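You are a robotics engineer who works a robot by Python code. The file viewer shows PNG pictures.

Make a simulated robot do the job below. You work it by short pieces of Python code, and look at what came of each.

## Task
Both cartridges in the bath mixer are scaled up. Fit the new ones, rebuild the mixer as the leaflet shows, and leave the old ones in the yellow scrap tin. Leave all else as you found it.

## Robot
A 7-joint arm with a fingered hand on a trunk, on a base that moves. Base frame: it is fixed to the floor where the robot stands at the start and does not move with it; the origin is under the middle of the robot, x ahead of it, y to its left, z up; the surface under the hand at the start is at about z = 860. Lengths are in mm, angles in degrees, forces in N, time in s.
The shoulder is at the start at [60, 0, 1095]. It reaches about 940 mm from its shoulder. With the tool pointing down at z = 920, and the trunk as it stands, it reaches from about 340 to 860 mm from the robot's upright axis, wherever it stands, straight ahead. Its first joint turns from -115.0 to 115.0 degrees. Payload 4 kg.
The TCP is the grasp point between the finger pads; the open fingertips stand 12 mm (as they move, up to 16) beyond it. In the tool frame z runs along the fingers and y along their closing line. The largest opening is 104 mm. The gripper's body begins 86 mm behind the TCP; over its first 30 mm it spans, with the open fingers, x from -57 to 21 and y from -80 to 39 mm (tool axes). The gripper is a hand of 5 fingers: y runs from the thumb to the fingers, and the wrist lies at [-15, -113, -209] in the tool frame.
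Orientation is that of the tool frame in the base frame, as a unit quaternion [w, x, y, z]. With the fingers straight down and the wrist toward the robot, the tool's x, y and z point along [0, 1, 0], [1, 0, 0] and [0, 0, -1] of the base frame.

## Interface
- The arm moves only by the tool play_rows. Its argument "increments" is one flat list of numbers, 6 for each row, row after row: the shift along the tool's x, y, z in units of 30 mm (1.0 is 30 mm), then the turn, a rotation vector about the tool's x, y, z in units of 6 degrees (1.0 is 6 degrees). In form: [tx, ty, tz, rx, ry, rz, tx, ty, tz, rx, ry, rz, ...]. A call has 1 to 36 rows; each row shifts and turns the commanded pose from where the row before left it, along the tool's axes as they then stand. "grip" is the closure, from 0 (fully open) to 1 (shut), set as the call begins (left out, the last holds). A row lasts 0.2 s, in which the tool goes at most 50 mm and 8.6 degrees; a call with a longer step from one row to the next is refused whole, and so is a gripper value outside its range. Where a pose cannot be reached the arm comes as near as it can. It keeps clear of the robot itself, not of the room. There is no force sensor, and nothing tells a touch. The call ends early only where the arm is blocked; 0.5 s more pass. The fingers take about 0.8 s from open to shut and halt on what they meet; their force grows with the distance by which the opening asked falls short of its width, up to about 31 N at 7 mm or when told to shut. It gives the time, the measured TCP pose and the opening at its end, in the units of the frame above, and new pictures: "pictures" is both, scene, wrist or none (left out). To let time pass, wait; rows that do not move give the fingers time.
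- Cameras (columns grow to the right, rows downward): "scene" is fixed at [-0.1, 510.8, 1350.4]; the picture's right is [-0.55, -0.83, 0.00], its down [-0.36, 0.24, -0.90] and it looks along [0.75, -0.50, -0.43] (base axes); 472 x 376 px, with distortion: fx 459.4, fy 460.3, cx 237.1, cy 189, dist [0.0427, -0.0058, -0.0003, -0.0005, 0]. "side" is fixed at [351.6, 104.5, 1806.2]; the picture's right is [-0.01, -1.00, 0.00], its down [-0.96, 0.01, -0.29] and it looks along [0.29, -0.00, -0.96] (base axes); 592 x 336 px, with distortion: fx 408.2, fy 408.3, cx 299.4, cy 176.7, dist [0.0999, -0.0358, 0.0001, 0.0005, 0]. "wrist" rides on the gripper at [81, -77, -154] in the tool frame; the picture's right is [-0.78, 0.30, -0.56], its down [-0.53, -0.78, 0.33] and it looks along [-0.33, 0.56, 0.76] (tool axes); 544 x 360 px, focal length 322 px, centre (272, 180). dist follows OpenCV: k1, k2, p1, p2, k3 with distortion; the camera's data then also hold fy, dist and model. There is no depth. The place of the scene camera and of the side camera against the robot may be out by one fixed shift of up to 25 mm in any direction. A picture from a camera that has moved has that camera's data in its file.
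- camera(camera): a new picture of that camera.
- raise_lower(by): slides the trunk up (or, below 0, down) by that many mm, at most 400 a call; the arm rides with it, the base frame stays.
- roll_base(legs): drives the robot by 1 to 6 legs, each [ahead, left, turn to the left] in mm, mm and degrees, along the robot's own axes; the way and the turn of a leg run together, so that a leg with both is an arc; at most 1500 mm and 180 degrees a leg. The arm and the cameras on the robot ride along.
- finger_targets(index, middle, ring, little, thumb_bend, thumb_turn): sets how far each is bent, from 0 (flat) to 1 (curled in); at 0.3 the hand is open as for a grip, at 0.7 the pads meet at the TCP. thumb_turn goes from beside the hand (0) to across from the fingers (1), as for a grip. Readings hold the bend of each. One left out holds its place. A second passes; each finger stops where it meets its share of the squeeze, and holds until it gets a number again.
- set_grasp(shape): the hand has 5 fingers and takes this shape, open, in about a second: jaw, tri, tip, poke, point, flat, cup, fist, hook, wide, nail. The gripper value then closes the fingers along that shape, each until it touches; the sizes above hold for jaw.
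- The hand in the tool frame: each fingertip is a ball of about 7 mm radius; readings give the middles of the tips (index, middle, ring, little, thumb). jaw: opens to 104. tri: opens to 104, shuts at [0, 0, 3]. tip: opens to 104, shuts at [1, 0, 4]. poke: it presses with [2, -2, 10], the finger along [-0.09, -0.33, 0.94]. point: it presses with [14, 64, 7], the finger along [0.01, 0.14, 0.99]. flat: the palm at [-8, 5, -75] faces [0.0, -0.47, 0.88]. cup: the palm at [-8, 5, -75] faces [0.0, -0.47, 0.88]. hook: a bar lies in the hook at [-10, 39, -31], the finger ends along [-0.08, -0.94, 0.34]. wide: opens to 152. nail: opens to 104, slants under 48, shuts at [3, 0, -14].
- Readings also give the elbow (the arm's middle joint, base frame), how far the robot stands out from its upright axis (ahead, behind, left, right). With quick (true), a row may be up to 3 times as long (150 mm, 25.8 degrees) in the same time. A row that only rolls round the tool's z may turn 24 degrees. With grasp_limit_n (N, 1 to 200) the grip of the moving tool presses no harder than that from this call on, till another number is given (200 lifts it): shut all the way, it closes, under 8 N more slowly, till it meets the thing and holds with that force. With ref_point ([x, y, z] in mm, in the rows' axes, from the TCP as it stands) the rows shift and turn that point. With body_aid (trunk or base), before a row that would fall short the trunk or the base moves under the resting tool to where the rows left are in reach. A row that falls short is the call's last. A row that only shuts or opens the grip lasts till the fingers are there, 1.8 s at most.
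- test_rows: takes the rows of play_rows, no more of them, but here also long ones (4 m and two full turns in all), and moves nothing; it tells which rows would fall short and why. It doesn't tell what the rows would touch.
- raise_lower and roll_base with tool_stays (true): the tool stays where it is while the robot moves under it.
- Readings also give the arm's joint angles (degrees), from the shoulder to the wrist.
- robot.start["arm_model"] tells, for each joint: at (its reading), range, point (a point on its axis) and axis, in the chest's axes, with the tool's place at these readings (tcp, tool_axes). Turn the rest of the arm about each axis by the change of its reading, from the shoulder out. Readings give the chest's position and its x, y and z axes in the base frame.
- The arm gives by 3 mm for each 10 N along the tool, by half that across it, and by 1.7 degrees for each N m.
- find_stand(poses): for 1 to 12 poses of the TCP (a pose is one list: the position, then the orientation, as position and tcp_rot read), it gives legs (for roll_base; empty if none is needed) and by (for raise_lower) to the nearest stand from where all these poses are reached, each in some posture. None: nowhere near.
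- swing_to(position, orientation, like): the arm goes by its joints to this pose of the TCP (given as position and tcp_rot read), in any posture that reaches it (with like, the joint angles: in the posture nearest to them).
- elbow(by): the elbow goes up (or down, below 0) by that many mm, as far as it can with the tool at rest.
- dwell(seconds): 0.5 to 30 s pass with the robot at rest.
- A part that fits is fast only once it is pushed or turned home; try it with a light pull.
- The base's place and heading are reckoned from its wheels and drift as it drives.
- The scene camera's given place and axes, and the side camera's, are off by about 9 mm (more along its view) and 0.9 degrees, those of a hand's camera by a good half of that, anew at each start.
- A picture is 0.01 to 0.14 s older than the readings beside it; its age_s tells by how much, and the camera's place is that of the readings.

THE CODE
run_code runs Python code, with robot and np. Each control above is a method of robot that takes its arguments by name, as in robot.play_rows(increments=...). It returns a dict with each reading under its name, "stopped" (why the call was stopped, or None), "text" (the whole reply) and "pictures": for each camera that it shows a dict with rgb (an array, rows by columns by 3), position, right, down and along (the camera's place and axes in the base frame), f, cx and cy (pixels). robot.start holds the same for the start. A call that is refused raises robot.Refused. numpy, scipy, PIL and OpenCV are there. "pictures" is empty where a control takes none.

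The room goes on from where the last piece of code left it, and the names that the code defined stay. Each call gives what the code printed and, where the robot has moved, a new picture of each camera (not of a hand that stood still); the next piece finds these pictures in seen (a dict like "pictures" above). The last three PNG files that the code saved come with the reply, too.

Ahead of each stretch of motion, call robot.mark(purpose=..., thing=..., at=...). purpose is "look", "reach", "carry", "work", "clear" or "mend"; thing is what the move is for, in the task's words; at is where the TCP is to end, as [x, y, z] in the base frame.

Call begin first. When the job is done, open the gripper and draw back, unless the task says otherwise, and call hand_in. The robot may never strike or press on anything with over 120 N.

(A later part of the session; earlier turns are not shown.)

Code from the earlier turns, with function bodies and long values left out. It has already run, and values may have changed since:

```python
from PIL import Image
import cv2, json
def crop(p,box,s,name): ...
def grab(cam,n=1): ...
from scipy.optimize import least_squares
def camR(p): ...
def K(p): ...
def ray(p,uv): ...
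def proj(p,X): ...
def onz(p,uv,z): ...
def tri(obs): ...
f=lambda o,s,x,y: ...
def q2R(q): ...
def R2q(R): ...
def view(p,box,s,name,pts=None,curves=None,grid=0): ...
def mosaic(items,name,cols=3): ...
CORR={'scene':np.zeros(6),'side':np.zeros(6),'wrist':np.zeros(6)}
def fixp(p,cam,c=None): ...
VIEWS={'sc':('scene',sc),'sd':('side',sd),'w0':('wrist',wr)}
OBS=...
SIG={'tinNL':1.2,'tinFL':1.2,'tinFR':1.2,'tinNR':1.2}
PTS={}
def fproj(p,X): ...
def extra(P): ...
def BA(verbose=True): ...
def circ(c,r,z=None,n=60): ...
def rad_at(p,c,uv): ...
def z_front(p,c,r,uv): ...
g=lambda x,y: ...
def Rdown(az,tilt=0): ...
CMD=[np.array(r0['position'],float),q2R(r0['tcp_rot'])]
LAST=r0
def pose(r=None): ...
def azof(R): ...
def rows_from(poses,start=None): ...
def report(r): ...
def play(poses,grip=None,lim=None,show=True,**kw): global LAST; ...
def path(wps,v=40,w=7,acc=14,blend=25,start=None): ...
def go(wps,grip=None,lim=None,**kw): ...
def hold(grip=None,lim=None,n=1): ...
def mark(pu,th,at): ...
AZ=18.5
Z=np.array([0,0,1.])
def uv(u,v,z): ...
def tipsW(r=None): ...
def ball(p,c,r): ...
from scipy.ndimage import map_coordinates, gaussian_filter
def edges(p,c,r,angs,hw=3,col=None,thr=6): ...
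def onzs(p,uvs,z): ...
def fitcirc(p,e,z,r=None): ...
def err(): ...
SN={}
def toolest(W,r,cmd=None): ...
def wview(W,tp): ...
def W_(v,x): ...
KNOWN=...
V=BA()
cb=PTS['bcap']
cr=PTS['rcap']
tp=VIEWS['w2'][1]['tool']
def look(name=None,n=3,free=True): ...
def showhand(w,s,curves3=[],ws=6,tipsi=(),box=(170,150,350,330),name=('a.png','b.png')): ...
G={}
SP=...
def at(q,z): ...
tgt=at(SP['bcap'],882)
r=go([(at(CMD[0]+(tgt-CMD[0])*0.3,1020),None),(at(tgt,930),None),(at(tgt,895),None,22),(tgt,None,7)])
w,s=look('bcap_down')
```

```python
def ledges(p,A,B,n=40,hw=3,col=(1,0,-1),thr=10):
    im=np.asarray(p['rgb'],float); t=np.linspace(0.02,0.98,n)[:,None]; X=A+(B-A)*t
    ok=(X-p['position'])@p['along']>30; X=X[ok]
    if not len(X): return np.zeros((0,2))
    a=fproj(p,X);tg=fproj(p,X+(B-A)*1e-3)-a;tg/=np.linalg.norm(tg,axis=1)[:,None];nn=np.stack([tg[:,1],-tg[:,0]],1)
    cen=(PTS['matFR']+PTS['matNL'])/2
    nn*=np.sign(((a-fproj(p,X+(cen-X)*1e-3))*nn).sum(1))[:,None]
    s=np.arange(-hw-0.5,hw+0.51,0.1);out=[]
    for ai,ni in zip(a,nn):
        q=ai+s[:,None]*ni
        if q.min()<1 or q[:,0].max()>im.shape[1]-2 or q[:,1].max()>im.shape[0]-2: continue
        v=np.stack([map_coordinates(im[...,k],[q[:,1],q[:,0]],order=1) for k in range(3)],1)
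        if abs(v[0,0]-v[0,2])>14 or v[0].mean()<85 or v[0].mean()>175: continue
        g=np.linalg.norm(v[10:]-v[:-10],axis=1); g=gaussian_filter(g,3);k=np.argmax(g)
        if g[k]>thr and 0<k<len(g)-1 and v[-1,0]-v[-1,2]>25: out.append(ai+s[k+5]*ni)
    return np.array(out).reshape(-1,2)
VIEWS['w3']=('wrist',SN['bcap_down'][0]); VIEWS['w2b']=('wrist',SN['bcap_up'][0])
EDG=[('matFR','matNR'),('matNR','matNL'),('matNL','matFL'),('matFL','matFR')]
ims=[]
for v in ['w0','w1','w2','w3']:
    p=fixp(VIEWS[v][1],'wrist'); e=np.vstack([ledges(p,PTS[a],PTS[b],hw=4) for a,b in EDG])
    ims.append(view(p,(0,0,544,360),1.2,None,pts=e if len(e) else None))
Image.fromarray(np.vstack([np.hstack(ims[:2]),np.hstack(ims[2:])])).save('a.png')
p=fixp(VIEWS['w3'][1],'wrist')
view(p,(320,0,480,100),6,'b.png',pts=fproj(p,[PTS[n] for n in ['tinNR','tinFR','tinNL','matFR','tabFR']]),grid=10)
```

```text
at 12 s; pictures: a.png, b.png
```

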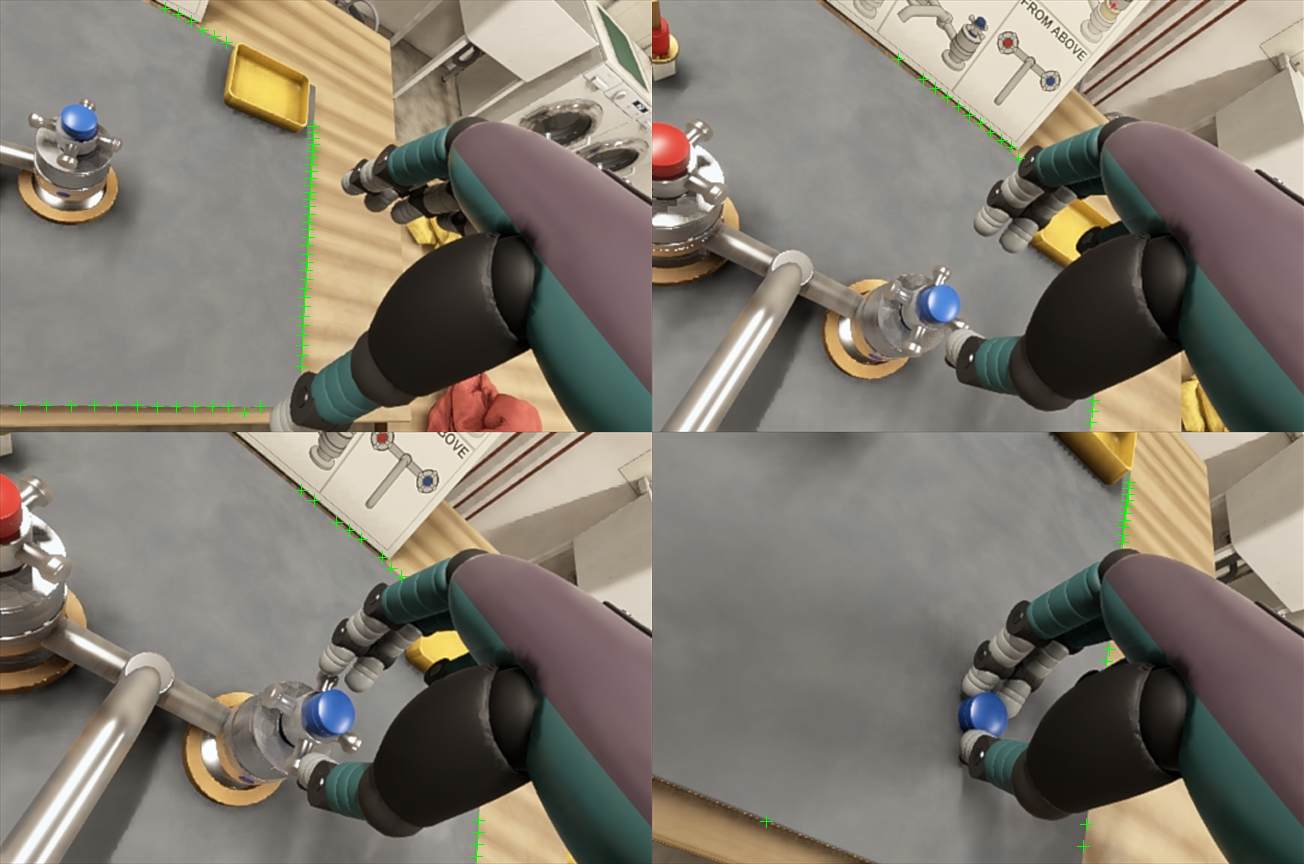

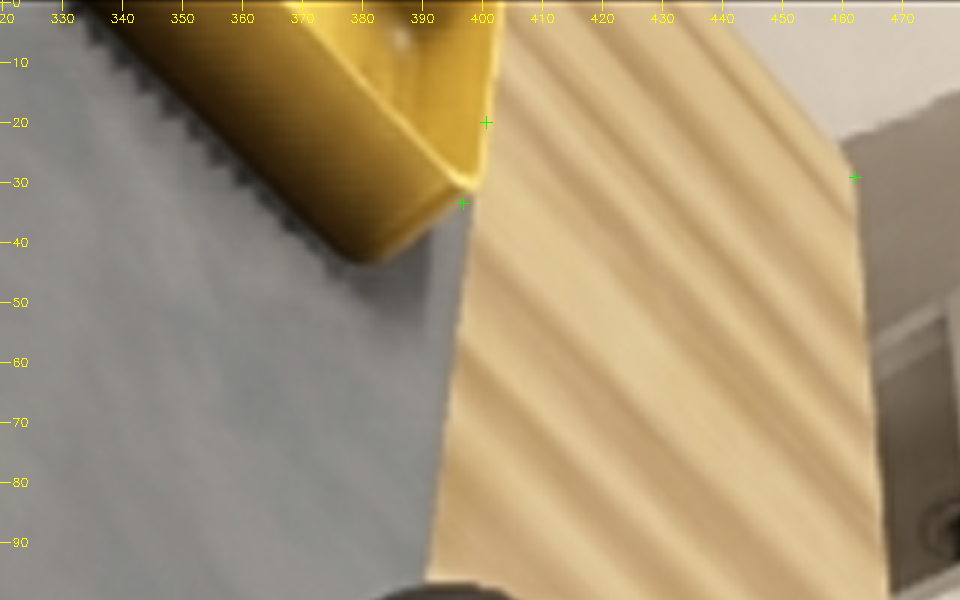

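```python
LINES=[];CIRCS=[]   # (view,edge pts,A,B) ; (view,edge pts,centre point name,circle name)
CP={'ring':np.array([881.,37.5])}
def und(p,e):
    x=cv2.undistortPoints(np.asarray(e,float).reshape(-1,1,2),K(p),np.asarray(p.get('dist',np.zeros(5)),float))[:,0]; return np.c_[x,np.ones(len(x))]
def addlines(v,hw=4):
    c,p=VIEWS[v];p=fixp(p,c)
    for a,b in EDG:
        e=ledges(p,PTS[a],PTS[b],hw=hw)
        if len(e)>=2: LINES.append((v,und(p,e),a,b))
def addrings(v):
    c,p=VIEWS[v];p=fixp(p,c)
    for n in ('bcap','rcap'):
        q=np.array([PTS[n][0],PTS[n][1],CP['ring'][0]])
        az=np.degrees(np.arctan2(*(q-p['position'])[[1,0]]))
        e=edges(p,q,CP['ring'][1],az+np.arange(-110,110,5),hw=2.5,col=(1,0,-1),thr=20)
        e2=edges(p,q,CP['ring'][1],az+np.arange(115,250,5),hw=2.5,col=(1,1,0),thr=40)
        e=np.vstack([e,e2])
        if len(e)>8: CIRCS.append((v,und(p,e),n,'ring'))
def BA(verbose=True,names_show=None):
    names=list(OBS); wv=[v for v in VIEWS if VIEWS[v][0]=='wrist']; cn=list(CP)
    for n in names:
        if n not in PTS:
            o=[(fixp(VIEWS[v][1],VIEWS[v][0]),uv_) for v,uv_ in OBS[n].items()]
            PTS[n]=tri(o)[0] if len(o)>1 else onz(*o[0],869)
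    x0=np.concatenate([CORR['scene'],CORR['side'],CORR['wrist'],np.zeros(6*len(wv))]+[PTS[n] for n in names]+[CP[n] for n in cn])
    o0=18+6*len(wv);o1=o0+3*len(names)
    pr=np.concatenate([[.6,.6,.6,.1,.1,.1] if v!='T' else [.01]*6 for v in wv])
    cache={}
    def unpack(x):
        C={'scene':x[:6],'side':x[6:12],'wrist':x[12:18]};V={}
        for v,(c,p) in VIEWS.items():
            k=C[c]+(x[18+6*wv.index(v):24+6*wv.index(v)] if v in wv else 0); kk=(v,k.tobytes())
            if kk not in cache: cache[kk]=fixp(p,c,k)
            V[v]=cache[kk]
        return C,V,{n:x[o0+3*i:o0+3+3*i] for i,n in enumerate(names)},{n:x[o1+2*i:o1+2+2*i] for i,n in enumerate(cn)}
    def res(x,det=False):
        C,V,P,Q=unpack(x);r=[];D=[]
        for n in names:
            for v,uv_ in OBS[n].items():
                e=fproj(V[v],P[n])[0]-uv_; r+=list(e/SIG.get(n,0.5)); D.append((n,v,e))
        for v,X,uv_,s in KNOWN:
            e=fproj(V[v],X)[0]-uv_; r+=list(e/s); D.append(('known',v,e))
        for v,d,a,b in LINES:
            p=V[v];nn=np.array([p['right'],p['down'],p['along']])@np.cross(P[a]-p['position'],P[b]-p['position'])
            e=d@nn/np.linalg.norm(nn[:2])*p['f']; r+=list(e/(0.4*np.sqrt(max(len(e)/2,1)))); D.append((a+b,v,np.array([np.median(e),np.median(abs(e))])))
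        for v,d,n,k in CIRCS:
            p=V[v];vv=d@np.array([p['right'],p['down'],p['along']]);t=(Q[k][0]-p['position'][2])/vv[:,2]
            e=(np.linalg.norm(p['position'][:2]+vv[:,:2]*t[:,None]-P[n][:2],axis=1)-Q[k][1])*p['f']/t
            r+=list(np.tanh(e/1.0)/(0.3*np.sqrt(max(len(e)/4,1)))); D.append((n+k,v,np.array([np.median(e),np.median(abs(e))])))
        r+=list(x[:3]/15)+list(x[3:6]/0.7)+list(x[6:9]/15)+list(x[9:12]/0.7)+list(x[12:15]/[4,4,8])+list(x[15:18]/0.45)
        r+=list(x[18:o0]/pr)
        r+=extra(P)
        return D if det else np.array(r)
    s=least_squares(res,x0,loss='soft_l1',f_scale=2.0,max_nfev=25)
    C,V,P,Q=unpack(s.x);CORR.update(C);PTS.update(P);CP.update(Q)
    cov=np.linalg.pinv(s.jac.T@s.jac);sd_=np.sqrt(np.diag(cov))
    if verbose:
        print('cost',s.cost)
        for i,c in enumerate(C):print(c,C[c],sd_[6*i:6*i+6])
        for i,v in enumerate(wv):print(v,s.x[18+6*i:24+6*i],end='; ')
        print()
        for i,n in enumerate(names):
            if names_show is None or n in names_show: print(n,P[n],sd_[o0+3*i:o0+3*i+3])
        print(Q)
        for n,v,e in res(s.x,True):
            if np.abs(e).max()>0.9:print('  res',n,v,e)
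    return V
for v in ['w0','w1','w2','w3','w2b','sc','sd']: addlines(v)
for v in ['w0','w1','w2','w2b']: addrings(v)
OBS['tinNR']['w3']=(398,30.3);OBS['tabFR']['w3']=(461.7,27)
p=fixp(VIEWS['w3'][1],'wrist')
view(p,(0,270,180,360),6,'a.png',curves=[fproj(p,[PTS['matNR'],PTS['matNR']+0.45*(PTS['matNL']-PTS['matNR'])])],grid=10)
import time;t=time.time();V=BA(names_show=['bcap','rcap','rct','bct','matFR','matNR','tabFR']);print(time.time()-t)
```

```text
cost 112.7327670554807
scene [-3.54 20.03 20.21  0.31 -1.71 -0.21] [3.31 2.04 3.08 0.13 0.21 0.11]
side [ 8.85  6.95 15.97 -0.39  0.27  0.53] [3.48 4.1  2.94 0.24 0.2  0.22]
wrist [-2.21  5.86 11.58  0.32 -0.19 -0.45] [0.5  0.63 1.25 0.15 0.12 0.17]
w0 [ 0.22  0.13  0.15 -0.03 -0.06  0.  ]; w1 [-0.14 -0.22  0.04  0.02  0.03  0.05]; w2 [ 0.15  0.24 -0.08 -0.03  0.04 -0.02]; T [ 0. -0. -0. -0. -0. -0.]; w3 [ 0.09  0.23  0.05  0.05 -0.06 -0.09]; w2b [-0.62 -0.07 -0.05  0.03  0.06  0.04]; 
bcap [611.47  22.51 992.4 ] [1.05 0.61 1.21]
rcap [564.11 165.32 992.39] [1.15 0.8  1.22]
rct [632.16 273.49 940.9 ] [1.92 1.33 1.53]
bct [464.57 336.19 940.93] [1.89 1.51 1.52]
matFR [ 942.38 -137.34  870.9 ] [2.44 1.54 1.58]
matNR [ 520.64 -276.77  870.92] [1.39 1.64 1.58]
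tabFR [1207.06 -232.53  859.45] [4.94 2.53 2.13]
{'ring': array([883.06,  37.18])}
  res matFR w0 [ 0.32 -1.12]
  res matFL sd [-0.76 -1.77]
  res known T [ 1.26 -0.15]
  res known T [ 0.1  -1.07]
  res known T [0.24 1.51]
  res known T [-0.35  1.24]
  res known T [-0.32 -2.06]
  res matFLmatFR w0 [0.42 1.47]
  res matFLmatFR sd [-0.51  1.88]
19.523499250411987
at 12 s; pictures: a.png
```

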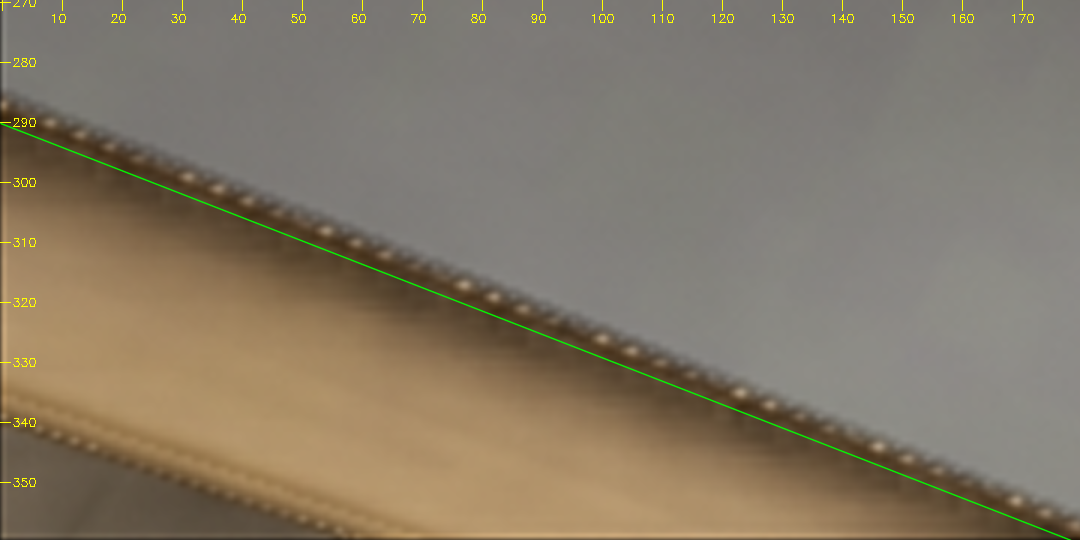

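```python
ZM=871.5; cb=PTS['bcap'].copy();cr=PTS['rcap'].copy()
SET={'bcap':(CMD[0].copy(),CMD[1].copy())}
def still(n): return [(CMD[0].copy(),CMD[1].copy())]*n
mark('clear','blue cap',at(CMD[0],915))
hold(grip=0.70)
w,s=look('bcap_rel',free=False); showhand(w,s,name=('c.png','b.png'))
tgt=at(cr,992.0)
mark('reach','red cap',tgt)
r=go([(at(CMD[0],930),None,25),(at(CMD[0]+(tgt-CMD[0])*0.25,1035),None),(at(tgt,1035),Rdown(AZ)),(at(tgt,1008),None,20),(tgt,None,9)],grip=0.64)
w,s=look('w4'); showhand(w,s,[circ(cr,10.6,cr[2]-0.5)])
```

```text
t 13.7 pos [ 562.5 -174.8  883.4] az 18.6 err [ 1.22 -1.83  1.4 ] [ 0.21 -0.13  0.05] w 30.5 stop None
t 17.8 pos [563.7 165.8 990.2] az 18.6 err [-0.41  0.48 -1.8 ] [0.   0.   0.05] w 37.5 stop None
at 18 s; pictures: scene, wrist, side, c.png, a.png, b.png
```

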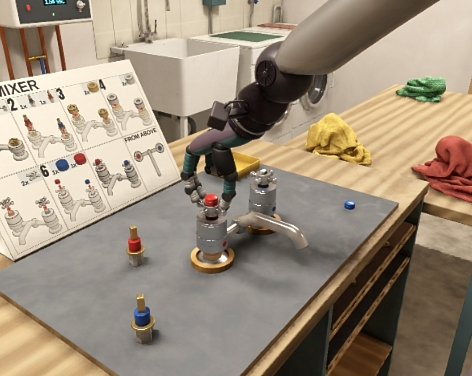

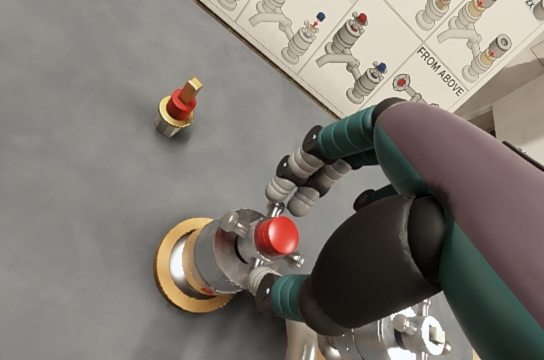

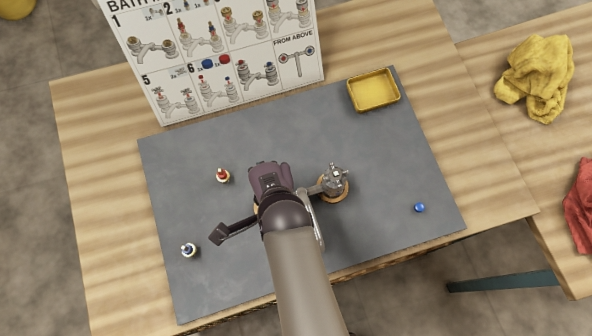

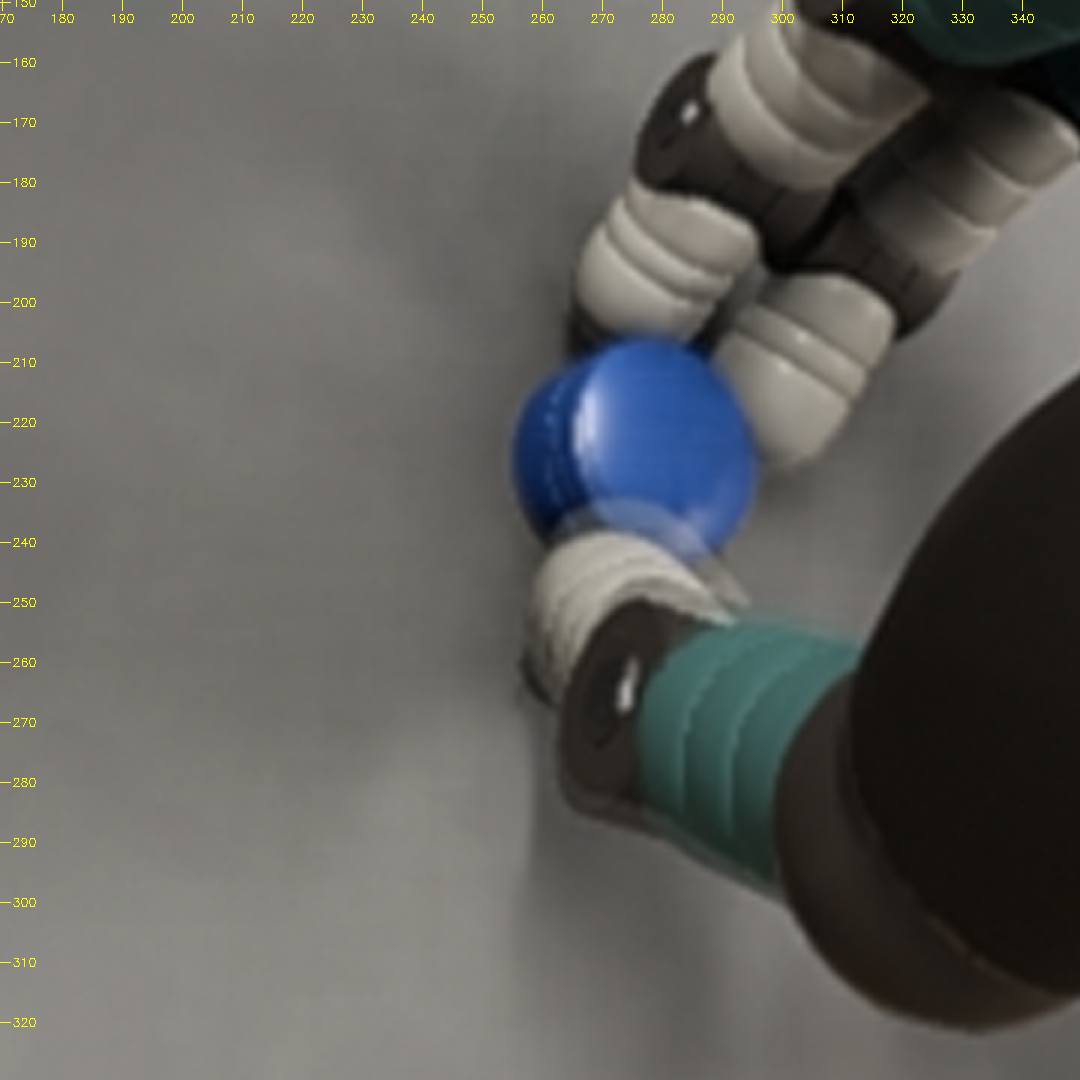

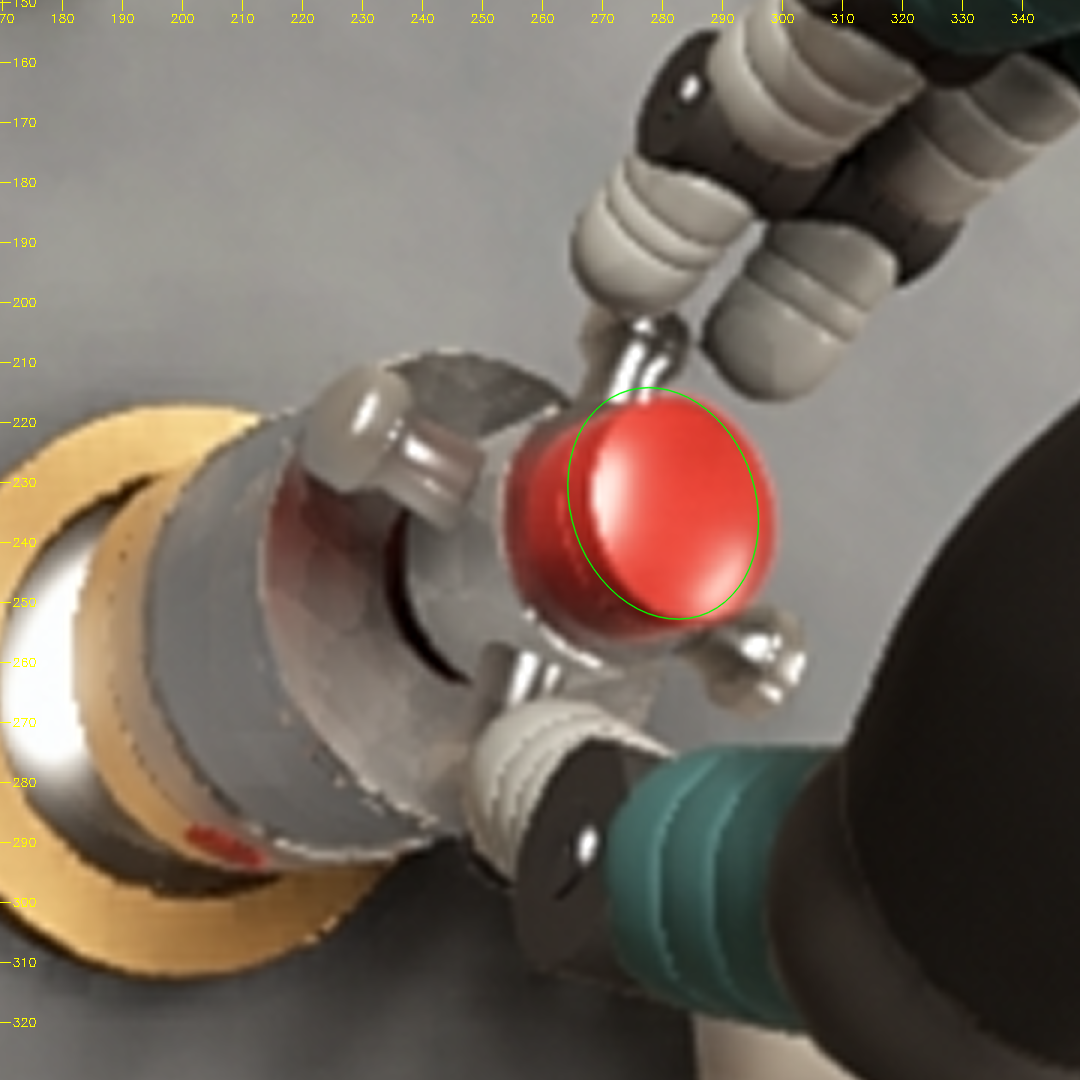

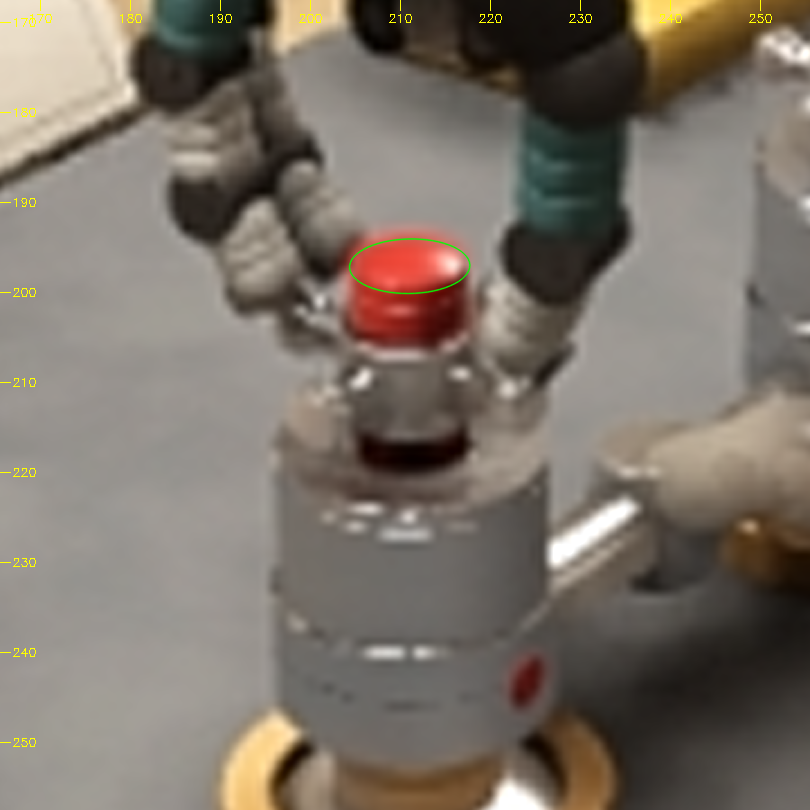

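```python
def locate(w,circles,prior=1.0,verbose=True):
    """refine the tool position from edge points on known horizontal circles: (edge pts, centre, r, weight)"""
    def res(d):
        q=dict(w);q['position']=w['position']+d;r=list(d/prior)
        for e,c,rr in circles:
            X=onzs(q,e,c[2]);dd=(np.linalg.norm(X[:,:2]-c[:2],axis=1)-rr)*w['f']/((X-q['position'])@w['along'])
            r+=list(np.tanh(dd)/(0.25*np.sqrt(max(len(e)/6,1))))
        return np.array(r)
    s=least_squares(res,np.zeros(3)); q=dict(w);q['position']=w['position']+s.x;q['tool']=(w['tool'][0]+s.x,w['tool'][1])
    if verbose: print('shift',s.x,'tool',q['tool'][0],'vs cmd',q['tool'][0]-w['cmd'][0],'sd',np.sqrt(np.diag(np.linalg.inv(s.jac.T@s.jac))))
    return q
def ringedges(p,c):
    q=at(c,CP['ring'][0]); az=np.degrees(np.arctan2(*(q-p['position'])[[1,0]]))
    e=np.vstack([edges(p,q,CP['ring'][1],az+np.arange(-110,110,4),hw=3,col=(1,0,-1),thr=20),edges(p,q,CP['ring'][1],az+np.arange(115,250,4),hw=3,col=(1,1,0),thr=40)])
    return (e,q,CP['ring'][1])
w=locate(w,[ringedges(w,cr)]); print(w['tool'][1].T@(cr-w['tool'][0]))
print(onz(w,(283,234.3),cr[2])-cr)
tgt=CMD[0]+[0,0,2.0]
mark('reach','red cap',tgt)
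play([(tgt,CMD[1])]*6,grip=1,lim=20)
w,s=look('rcap_grip',free=False); G['rcap']=(CMD[0].copy(),CMD[1].copy()); print(LAST['fingertips'])
showhand(w,s,name=('c.png','b.png'))
mark('work','red cap',CMD[0]+[0,0,26])
r=go([(CMD[0]+[0,0,9],None,3),(CMD[0]+[0,0,26],None,8)]); print(r['fingertips'])
w,s=look('rcap_up'); showhand(w,s)
```

```text
shift [-0.18  1.3  -0.4 ] tool [563.98 166.98 990.46] vs cmd [-0.13  1.66 -1.54] sd [0.19 0.13 0.63]
[-1.62 -0.4  -1.93]
[-0.14  0.04  0.  ]
t 19.6 pos [565.  165.9 992.1] az 18.6 err [ 0.89  0.58 -1.9 ] [0.   0.   0.05] w 12.8 stop None
[[8.7, 11.3, 4.5], [-8.9, 14.0, 3.3], [-24.4, -6.5, -60.9], [-36.4, -7.9, -66.0], [0.1, -14.8, 2.3]]
t 21.6 pos [ 564.   165.3 1020.1] az 18.6 err [-0.11 -0.02  0.1 ] [0.   0.   0.05] w 11.5 stop None
[[9.4, 10.5, 3.8], [-10.0, 12.5, 2.8], [-24.6, -5.1, -66.4], [-37.3, -4.7, -70.7], [0.5, -13.3, 2.0]]
at 22 s; pictures: scene, wrist, side, c.png, a.png, b.png
```

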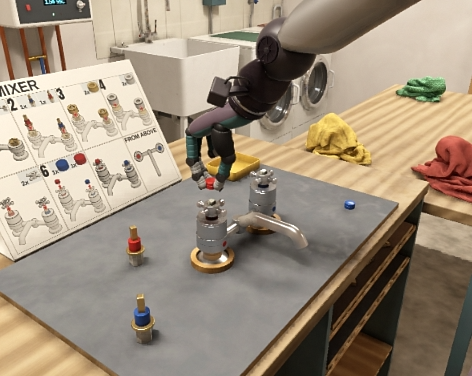

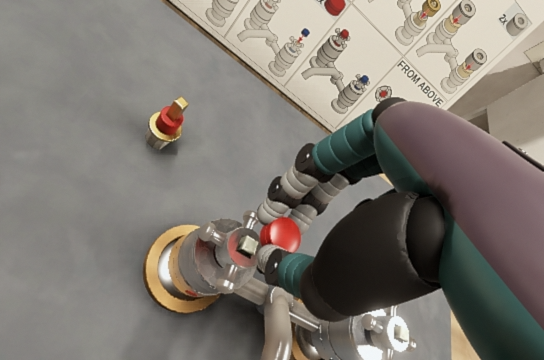

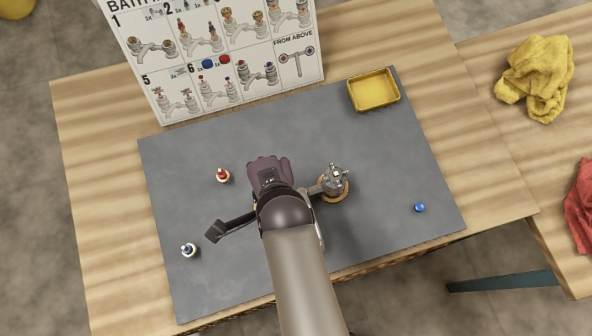

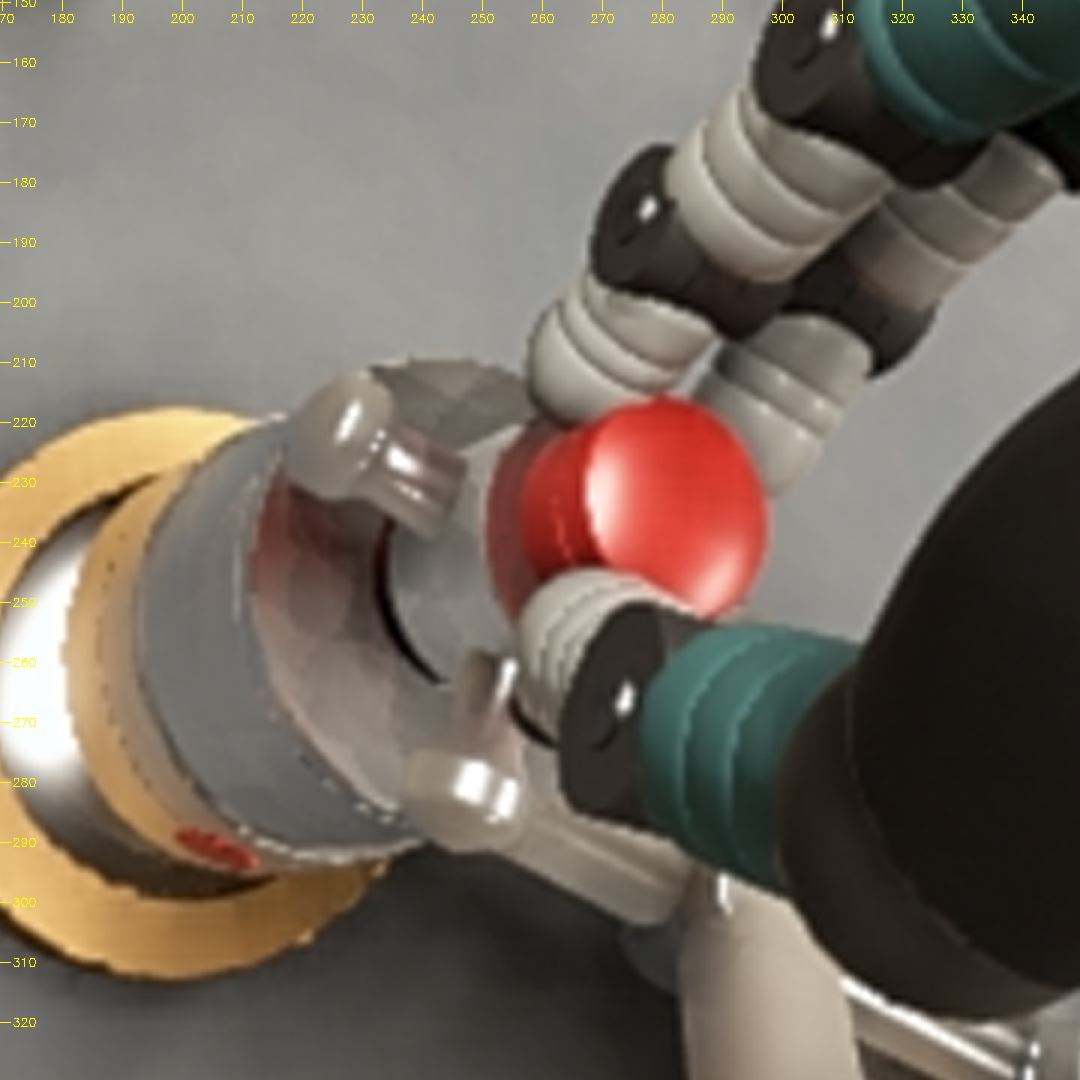

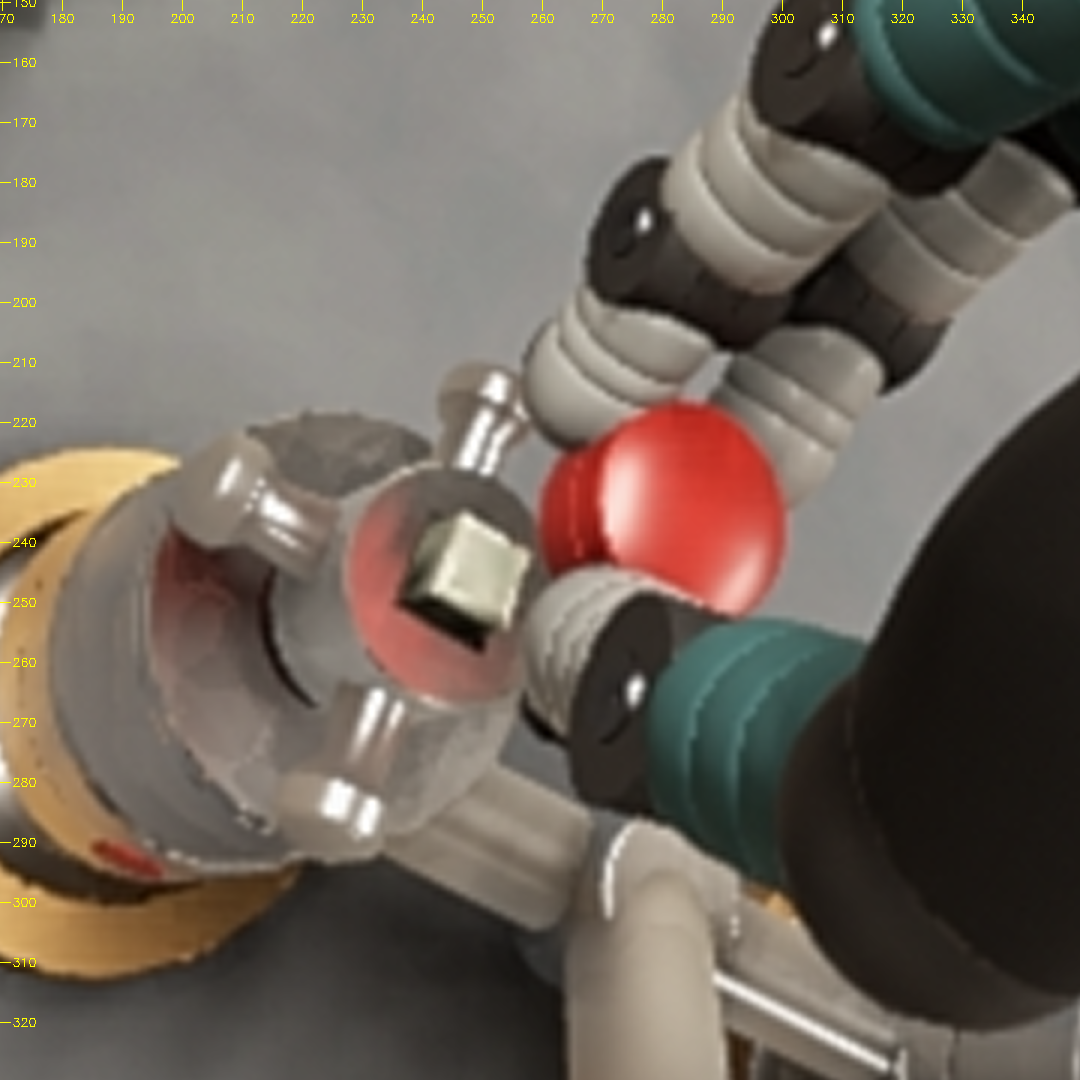

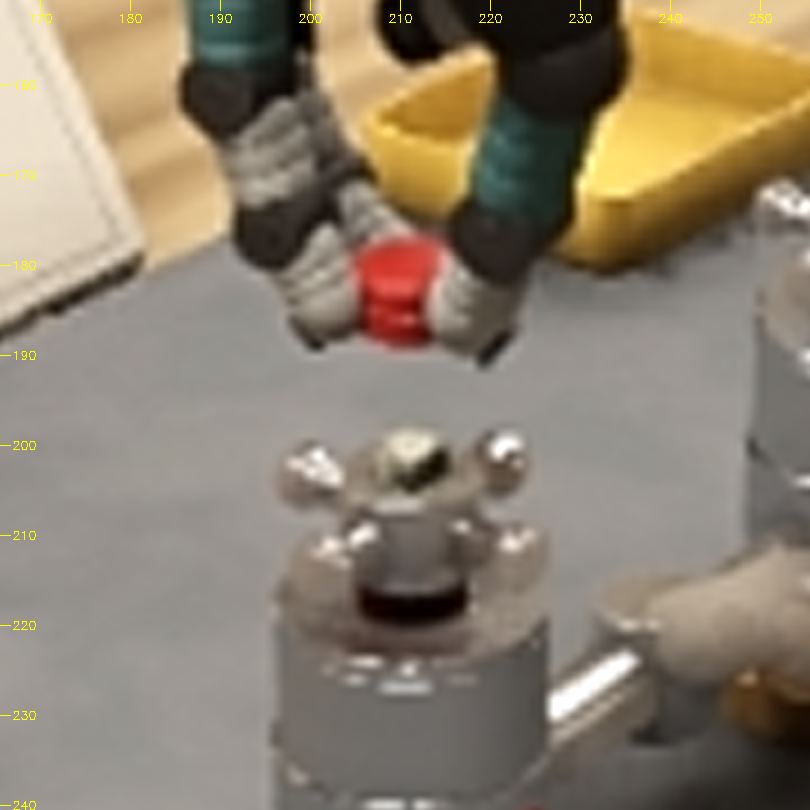

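```python
tgt=at(SP['rcap'],885)
mark('carry','red cap',tgt)
r=go([(at(CMD[0]+(tgt-CMD[0])*0.45,1018),None),(at(tgt,930),None),(at(tgt,897),None,22),(tgt,None,7)]); print(r['fingertips'])
w,s=look('rcap_down'); showhand(w,s); print(w['tool'][0])
VIEWS['w4']=('wrist',SN['w4'][0]);VIEWS['w5']=('wrist',SN['rcap_up'][0]);VIEWS['w6']=('wrist',SN['rcap_down'][0])
w4=fixp(SN['w4'][0],'wrist');w5=fixp(SN['rcap_up'][0],'wrist')
mosaic([(w4,(181,108),40,7,fproj(w4,PTS['rct'])),(w5,(168,124),40,7,fproj(w5,PTS['rct']))],'c.png',2)
```

```text
t 24.1 pos [408.3 236.6 885.5] az 18.6 err [-0.73  1.81  0.5 ] [0.   0.   0.05] w 11.9 stop None
[[9.5, 9.2, 3.8], [-10.0, 12.5, 2.8], [-25.4, -3.6, -66.6], [-37.3, -4.7, -70.7], [-0.5, -14.5, 2.0]]
[408.33 235.34 885.16]
at 24 s; pictures: scene, wrist, side, a.png, b.png, c.png
```

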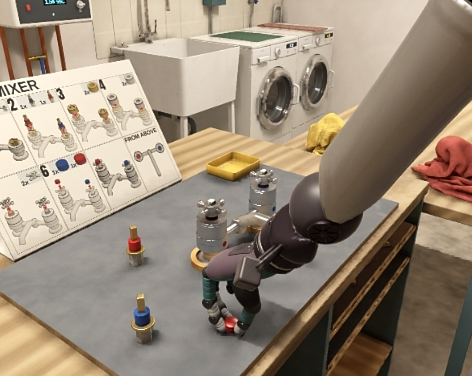

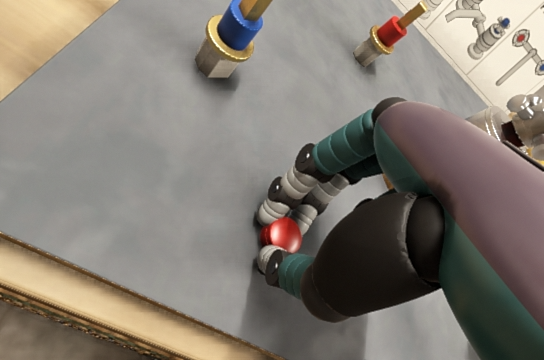

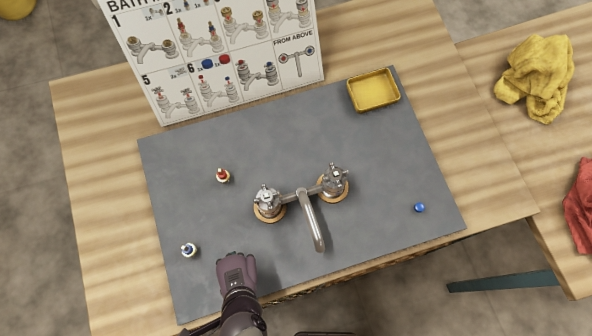

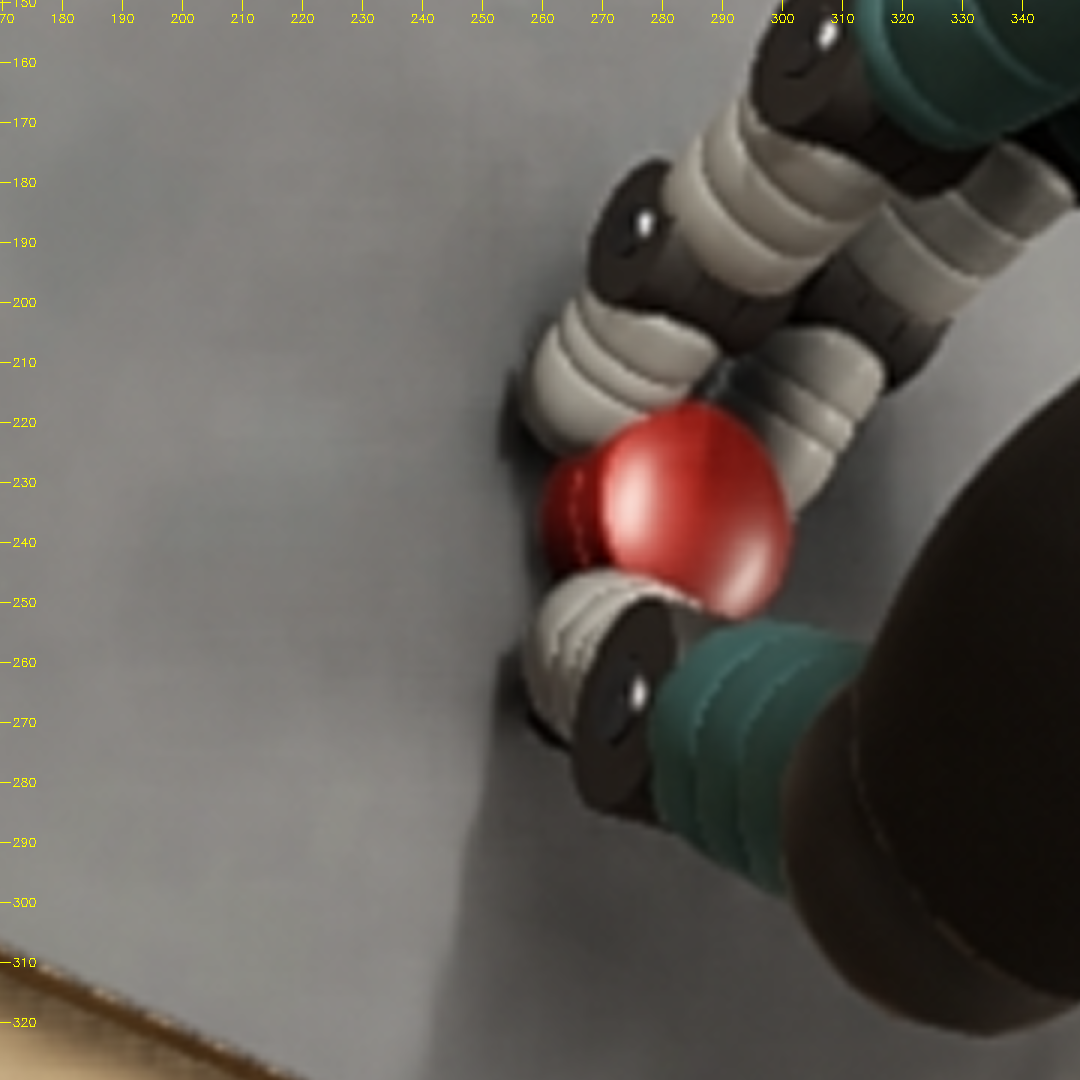

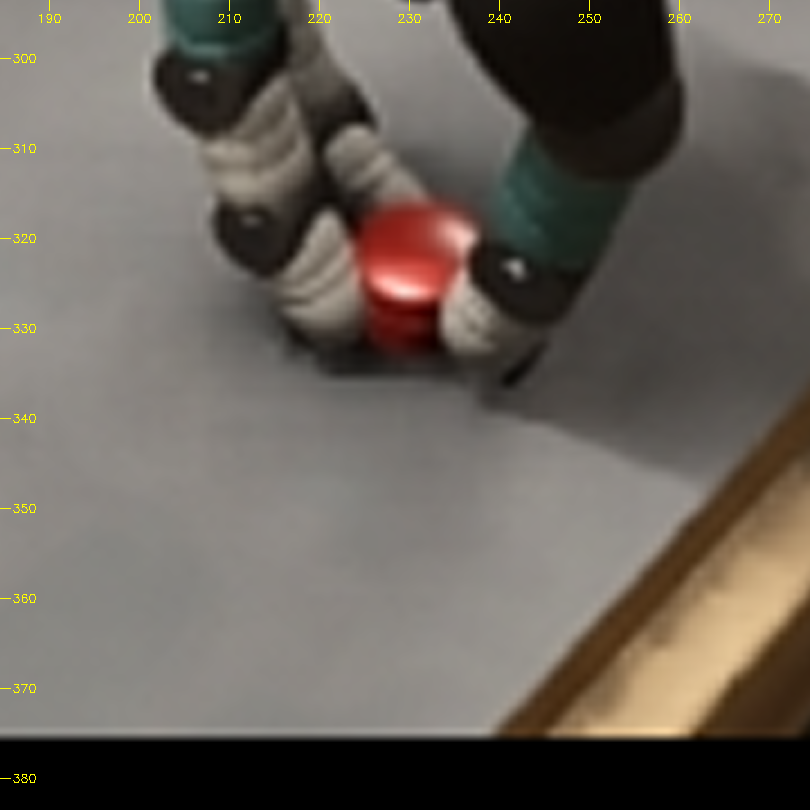

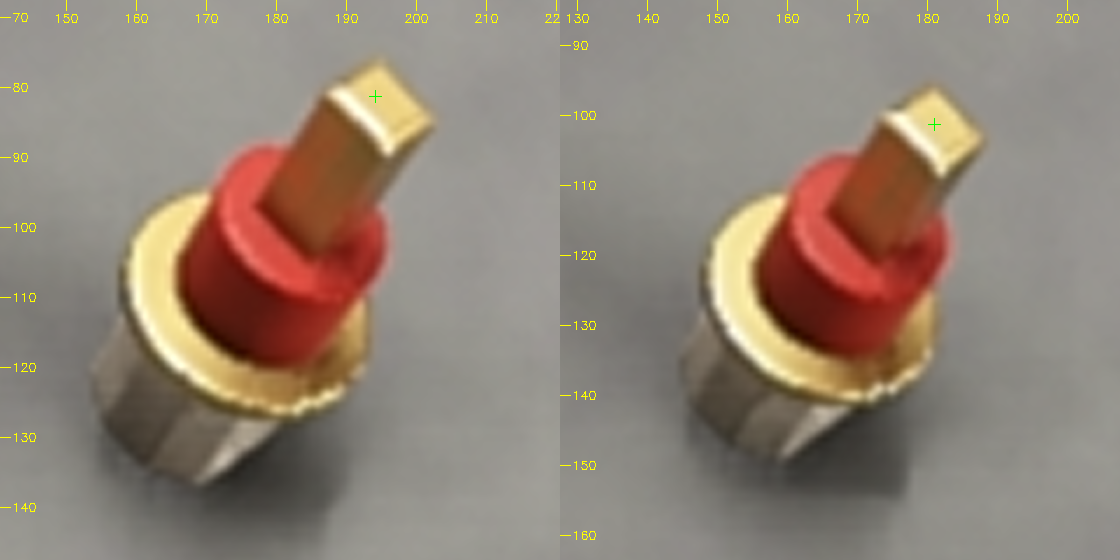

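```python
w6=fixp(SN['rcap_down'][0],'wrist')
view(w6,(180,0,290,100),9,'a.png',grid=10)
view(w6,(340,0,440,80),10,'b.png',grid=10,pts=fproj(w6,PTS['rct']))
SS=grab('scene',8)
mosaic([(SS,(135,255),20,14),(SS,(143,332),20,14)],'c.png',2)
```

```text
at 24 s; pictures: a.png, b.png, c.png
```

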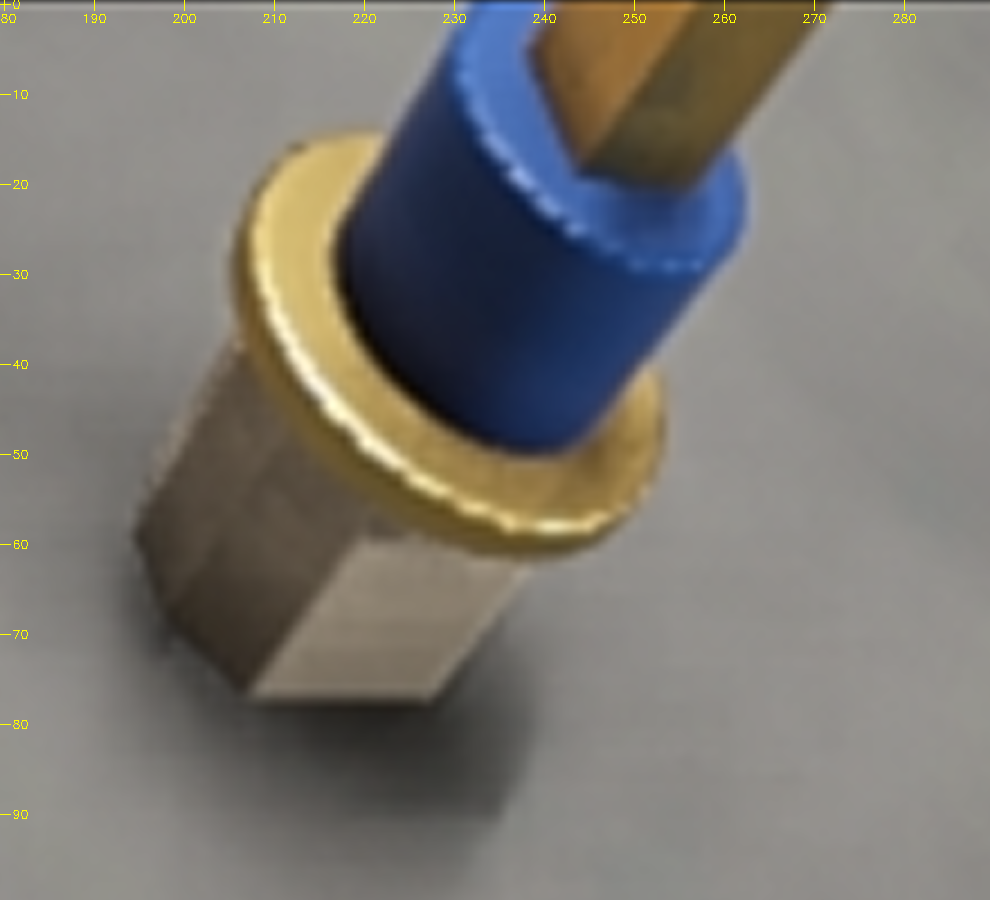

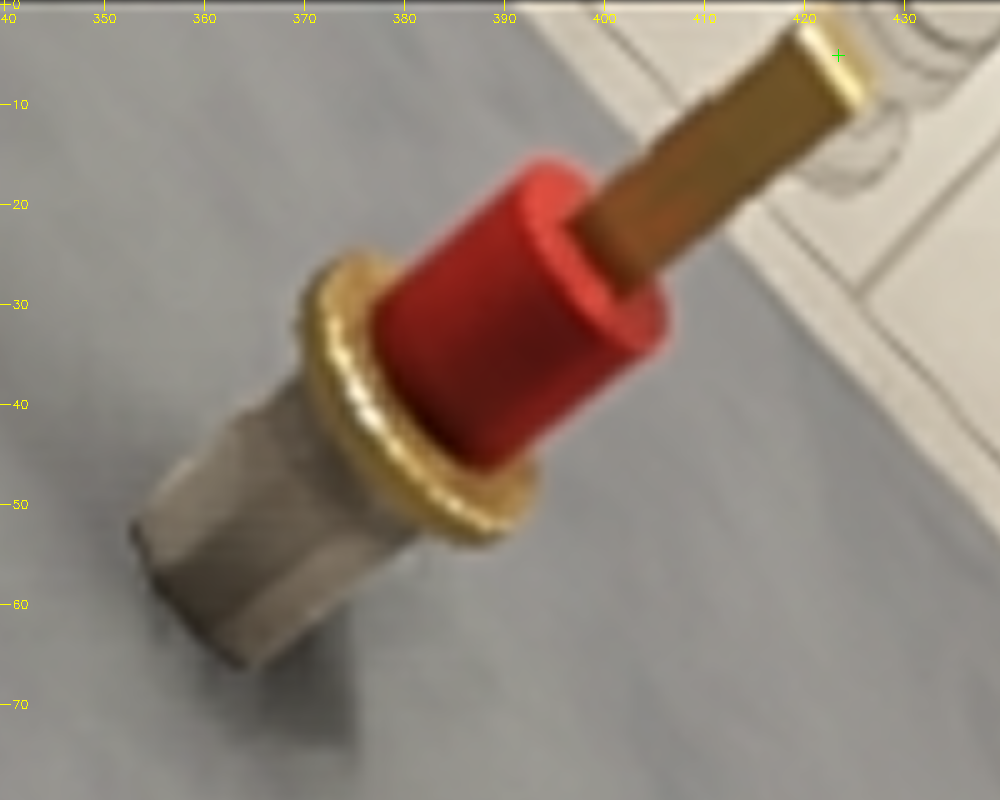

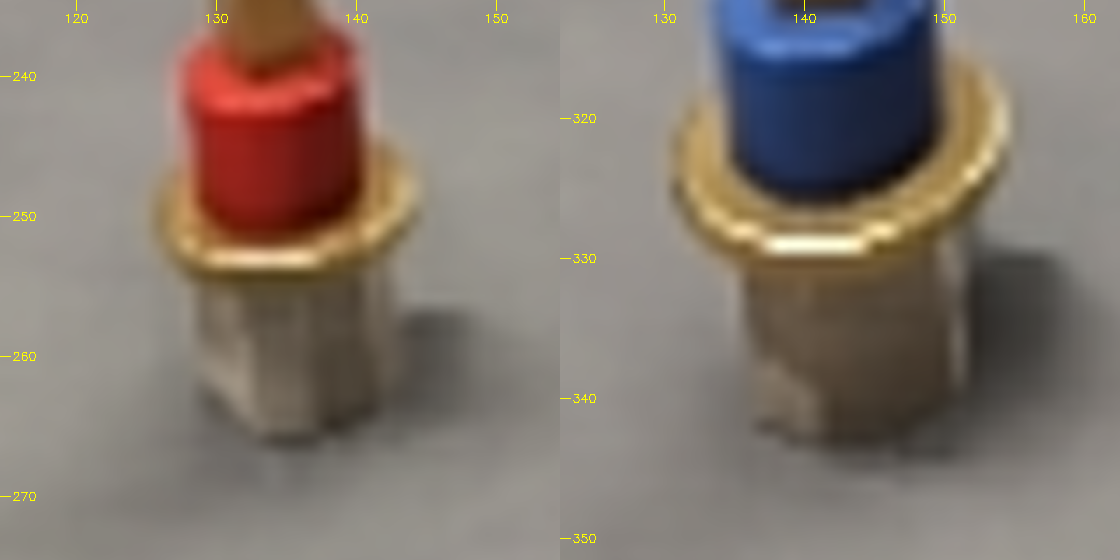

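```python
w5=locate(w5,[ringedges(w5,cr)]); w2b=fixp(SN['bcap_up'][0],'wrist'); w2b=locate(w2b,[ringedges(w2b,cb)])
w4=locate(w4,[ringedges(w4,cr)])
def square(c,h,az,z=None):
    a=np.radians(az+45+90*np.arange(5)); z=c[2] if z is None else z
    return np.stack([c[0]+h*2**.5*np.cos(a),c[1]+h*2**.5*np.sin(a),np.full(5,z)],1)
def vcirc(c,d,r):
    t=np.linspace(0,2*np.pi,30)[:,None]; return c+r*(np.cos(t)*np.cross(d,Z)+np.sin(t)*Z)
def handle(c,az,ztop=982,zk=972.5,rho=24.5,rk=6):
    cs=[circ(c,12.2,ztop),circ(c,12.2,ztop-19)]
    for k in range(4):
        d=np.array([np.cos(np.radians(az+90*k)),np.sin(np.radians(az+90*k)),0]); cs.append(vcirc(at(c,zk)+rho*d,d,rk))
    return cs
cs=handle(cr,AZ)+[square(cr,4,AZ,987),circ(cr,25,955)]
view(w5,(170,190,290,310),8,'a.png',curves=[fproj(w5,c) for c in cs],grid=10)
s=fixp(SS,'scene')
view(s,(190,190,235,245),16,'b.png',curves=[fproj(s,c) for c in cs],grid=10)
view(w5,(360,290,450,360),10,'c.png',curves=[fproj(w5,c) for c in handle(cb,AZ)+[square(cb,4,AZ,987)]],grid=10)
```

```text
shift [-0.27  0.64 -0.28] tool [ 563.85  166.28 1019.7 ] vs cmd [-0.26  0.96 -0.3 ] sd [0.2  0.14 0.74]
shift [-0.67  0.58 -0.44] tool [ 610.47   22.94 1016.67] vs cmd [-1.05 -0.36 -1.1 ] sd [0.19 0.16 0.65]
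shift [-0.18  1.3  -0.4 ] tool [563.98 166.98 990.46] vs cmd [-0.13  1.66 -1.54] sd [0.19 0.13 0.63]
at 24 s; pictures: a.png, b.png, c.png
```

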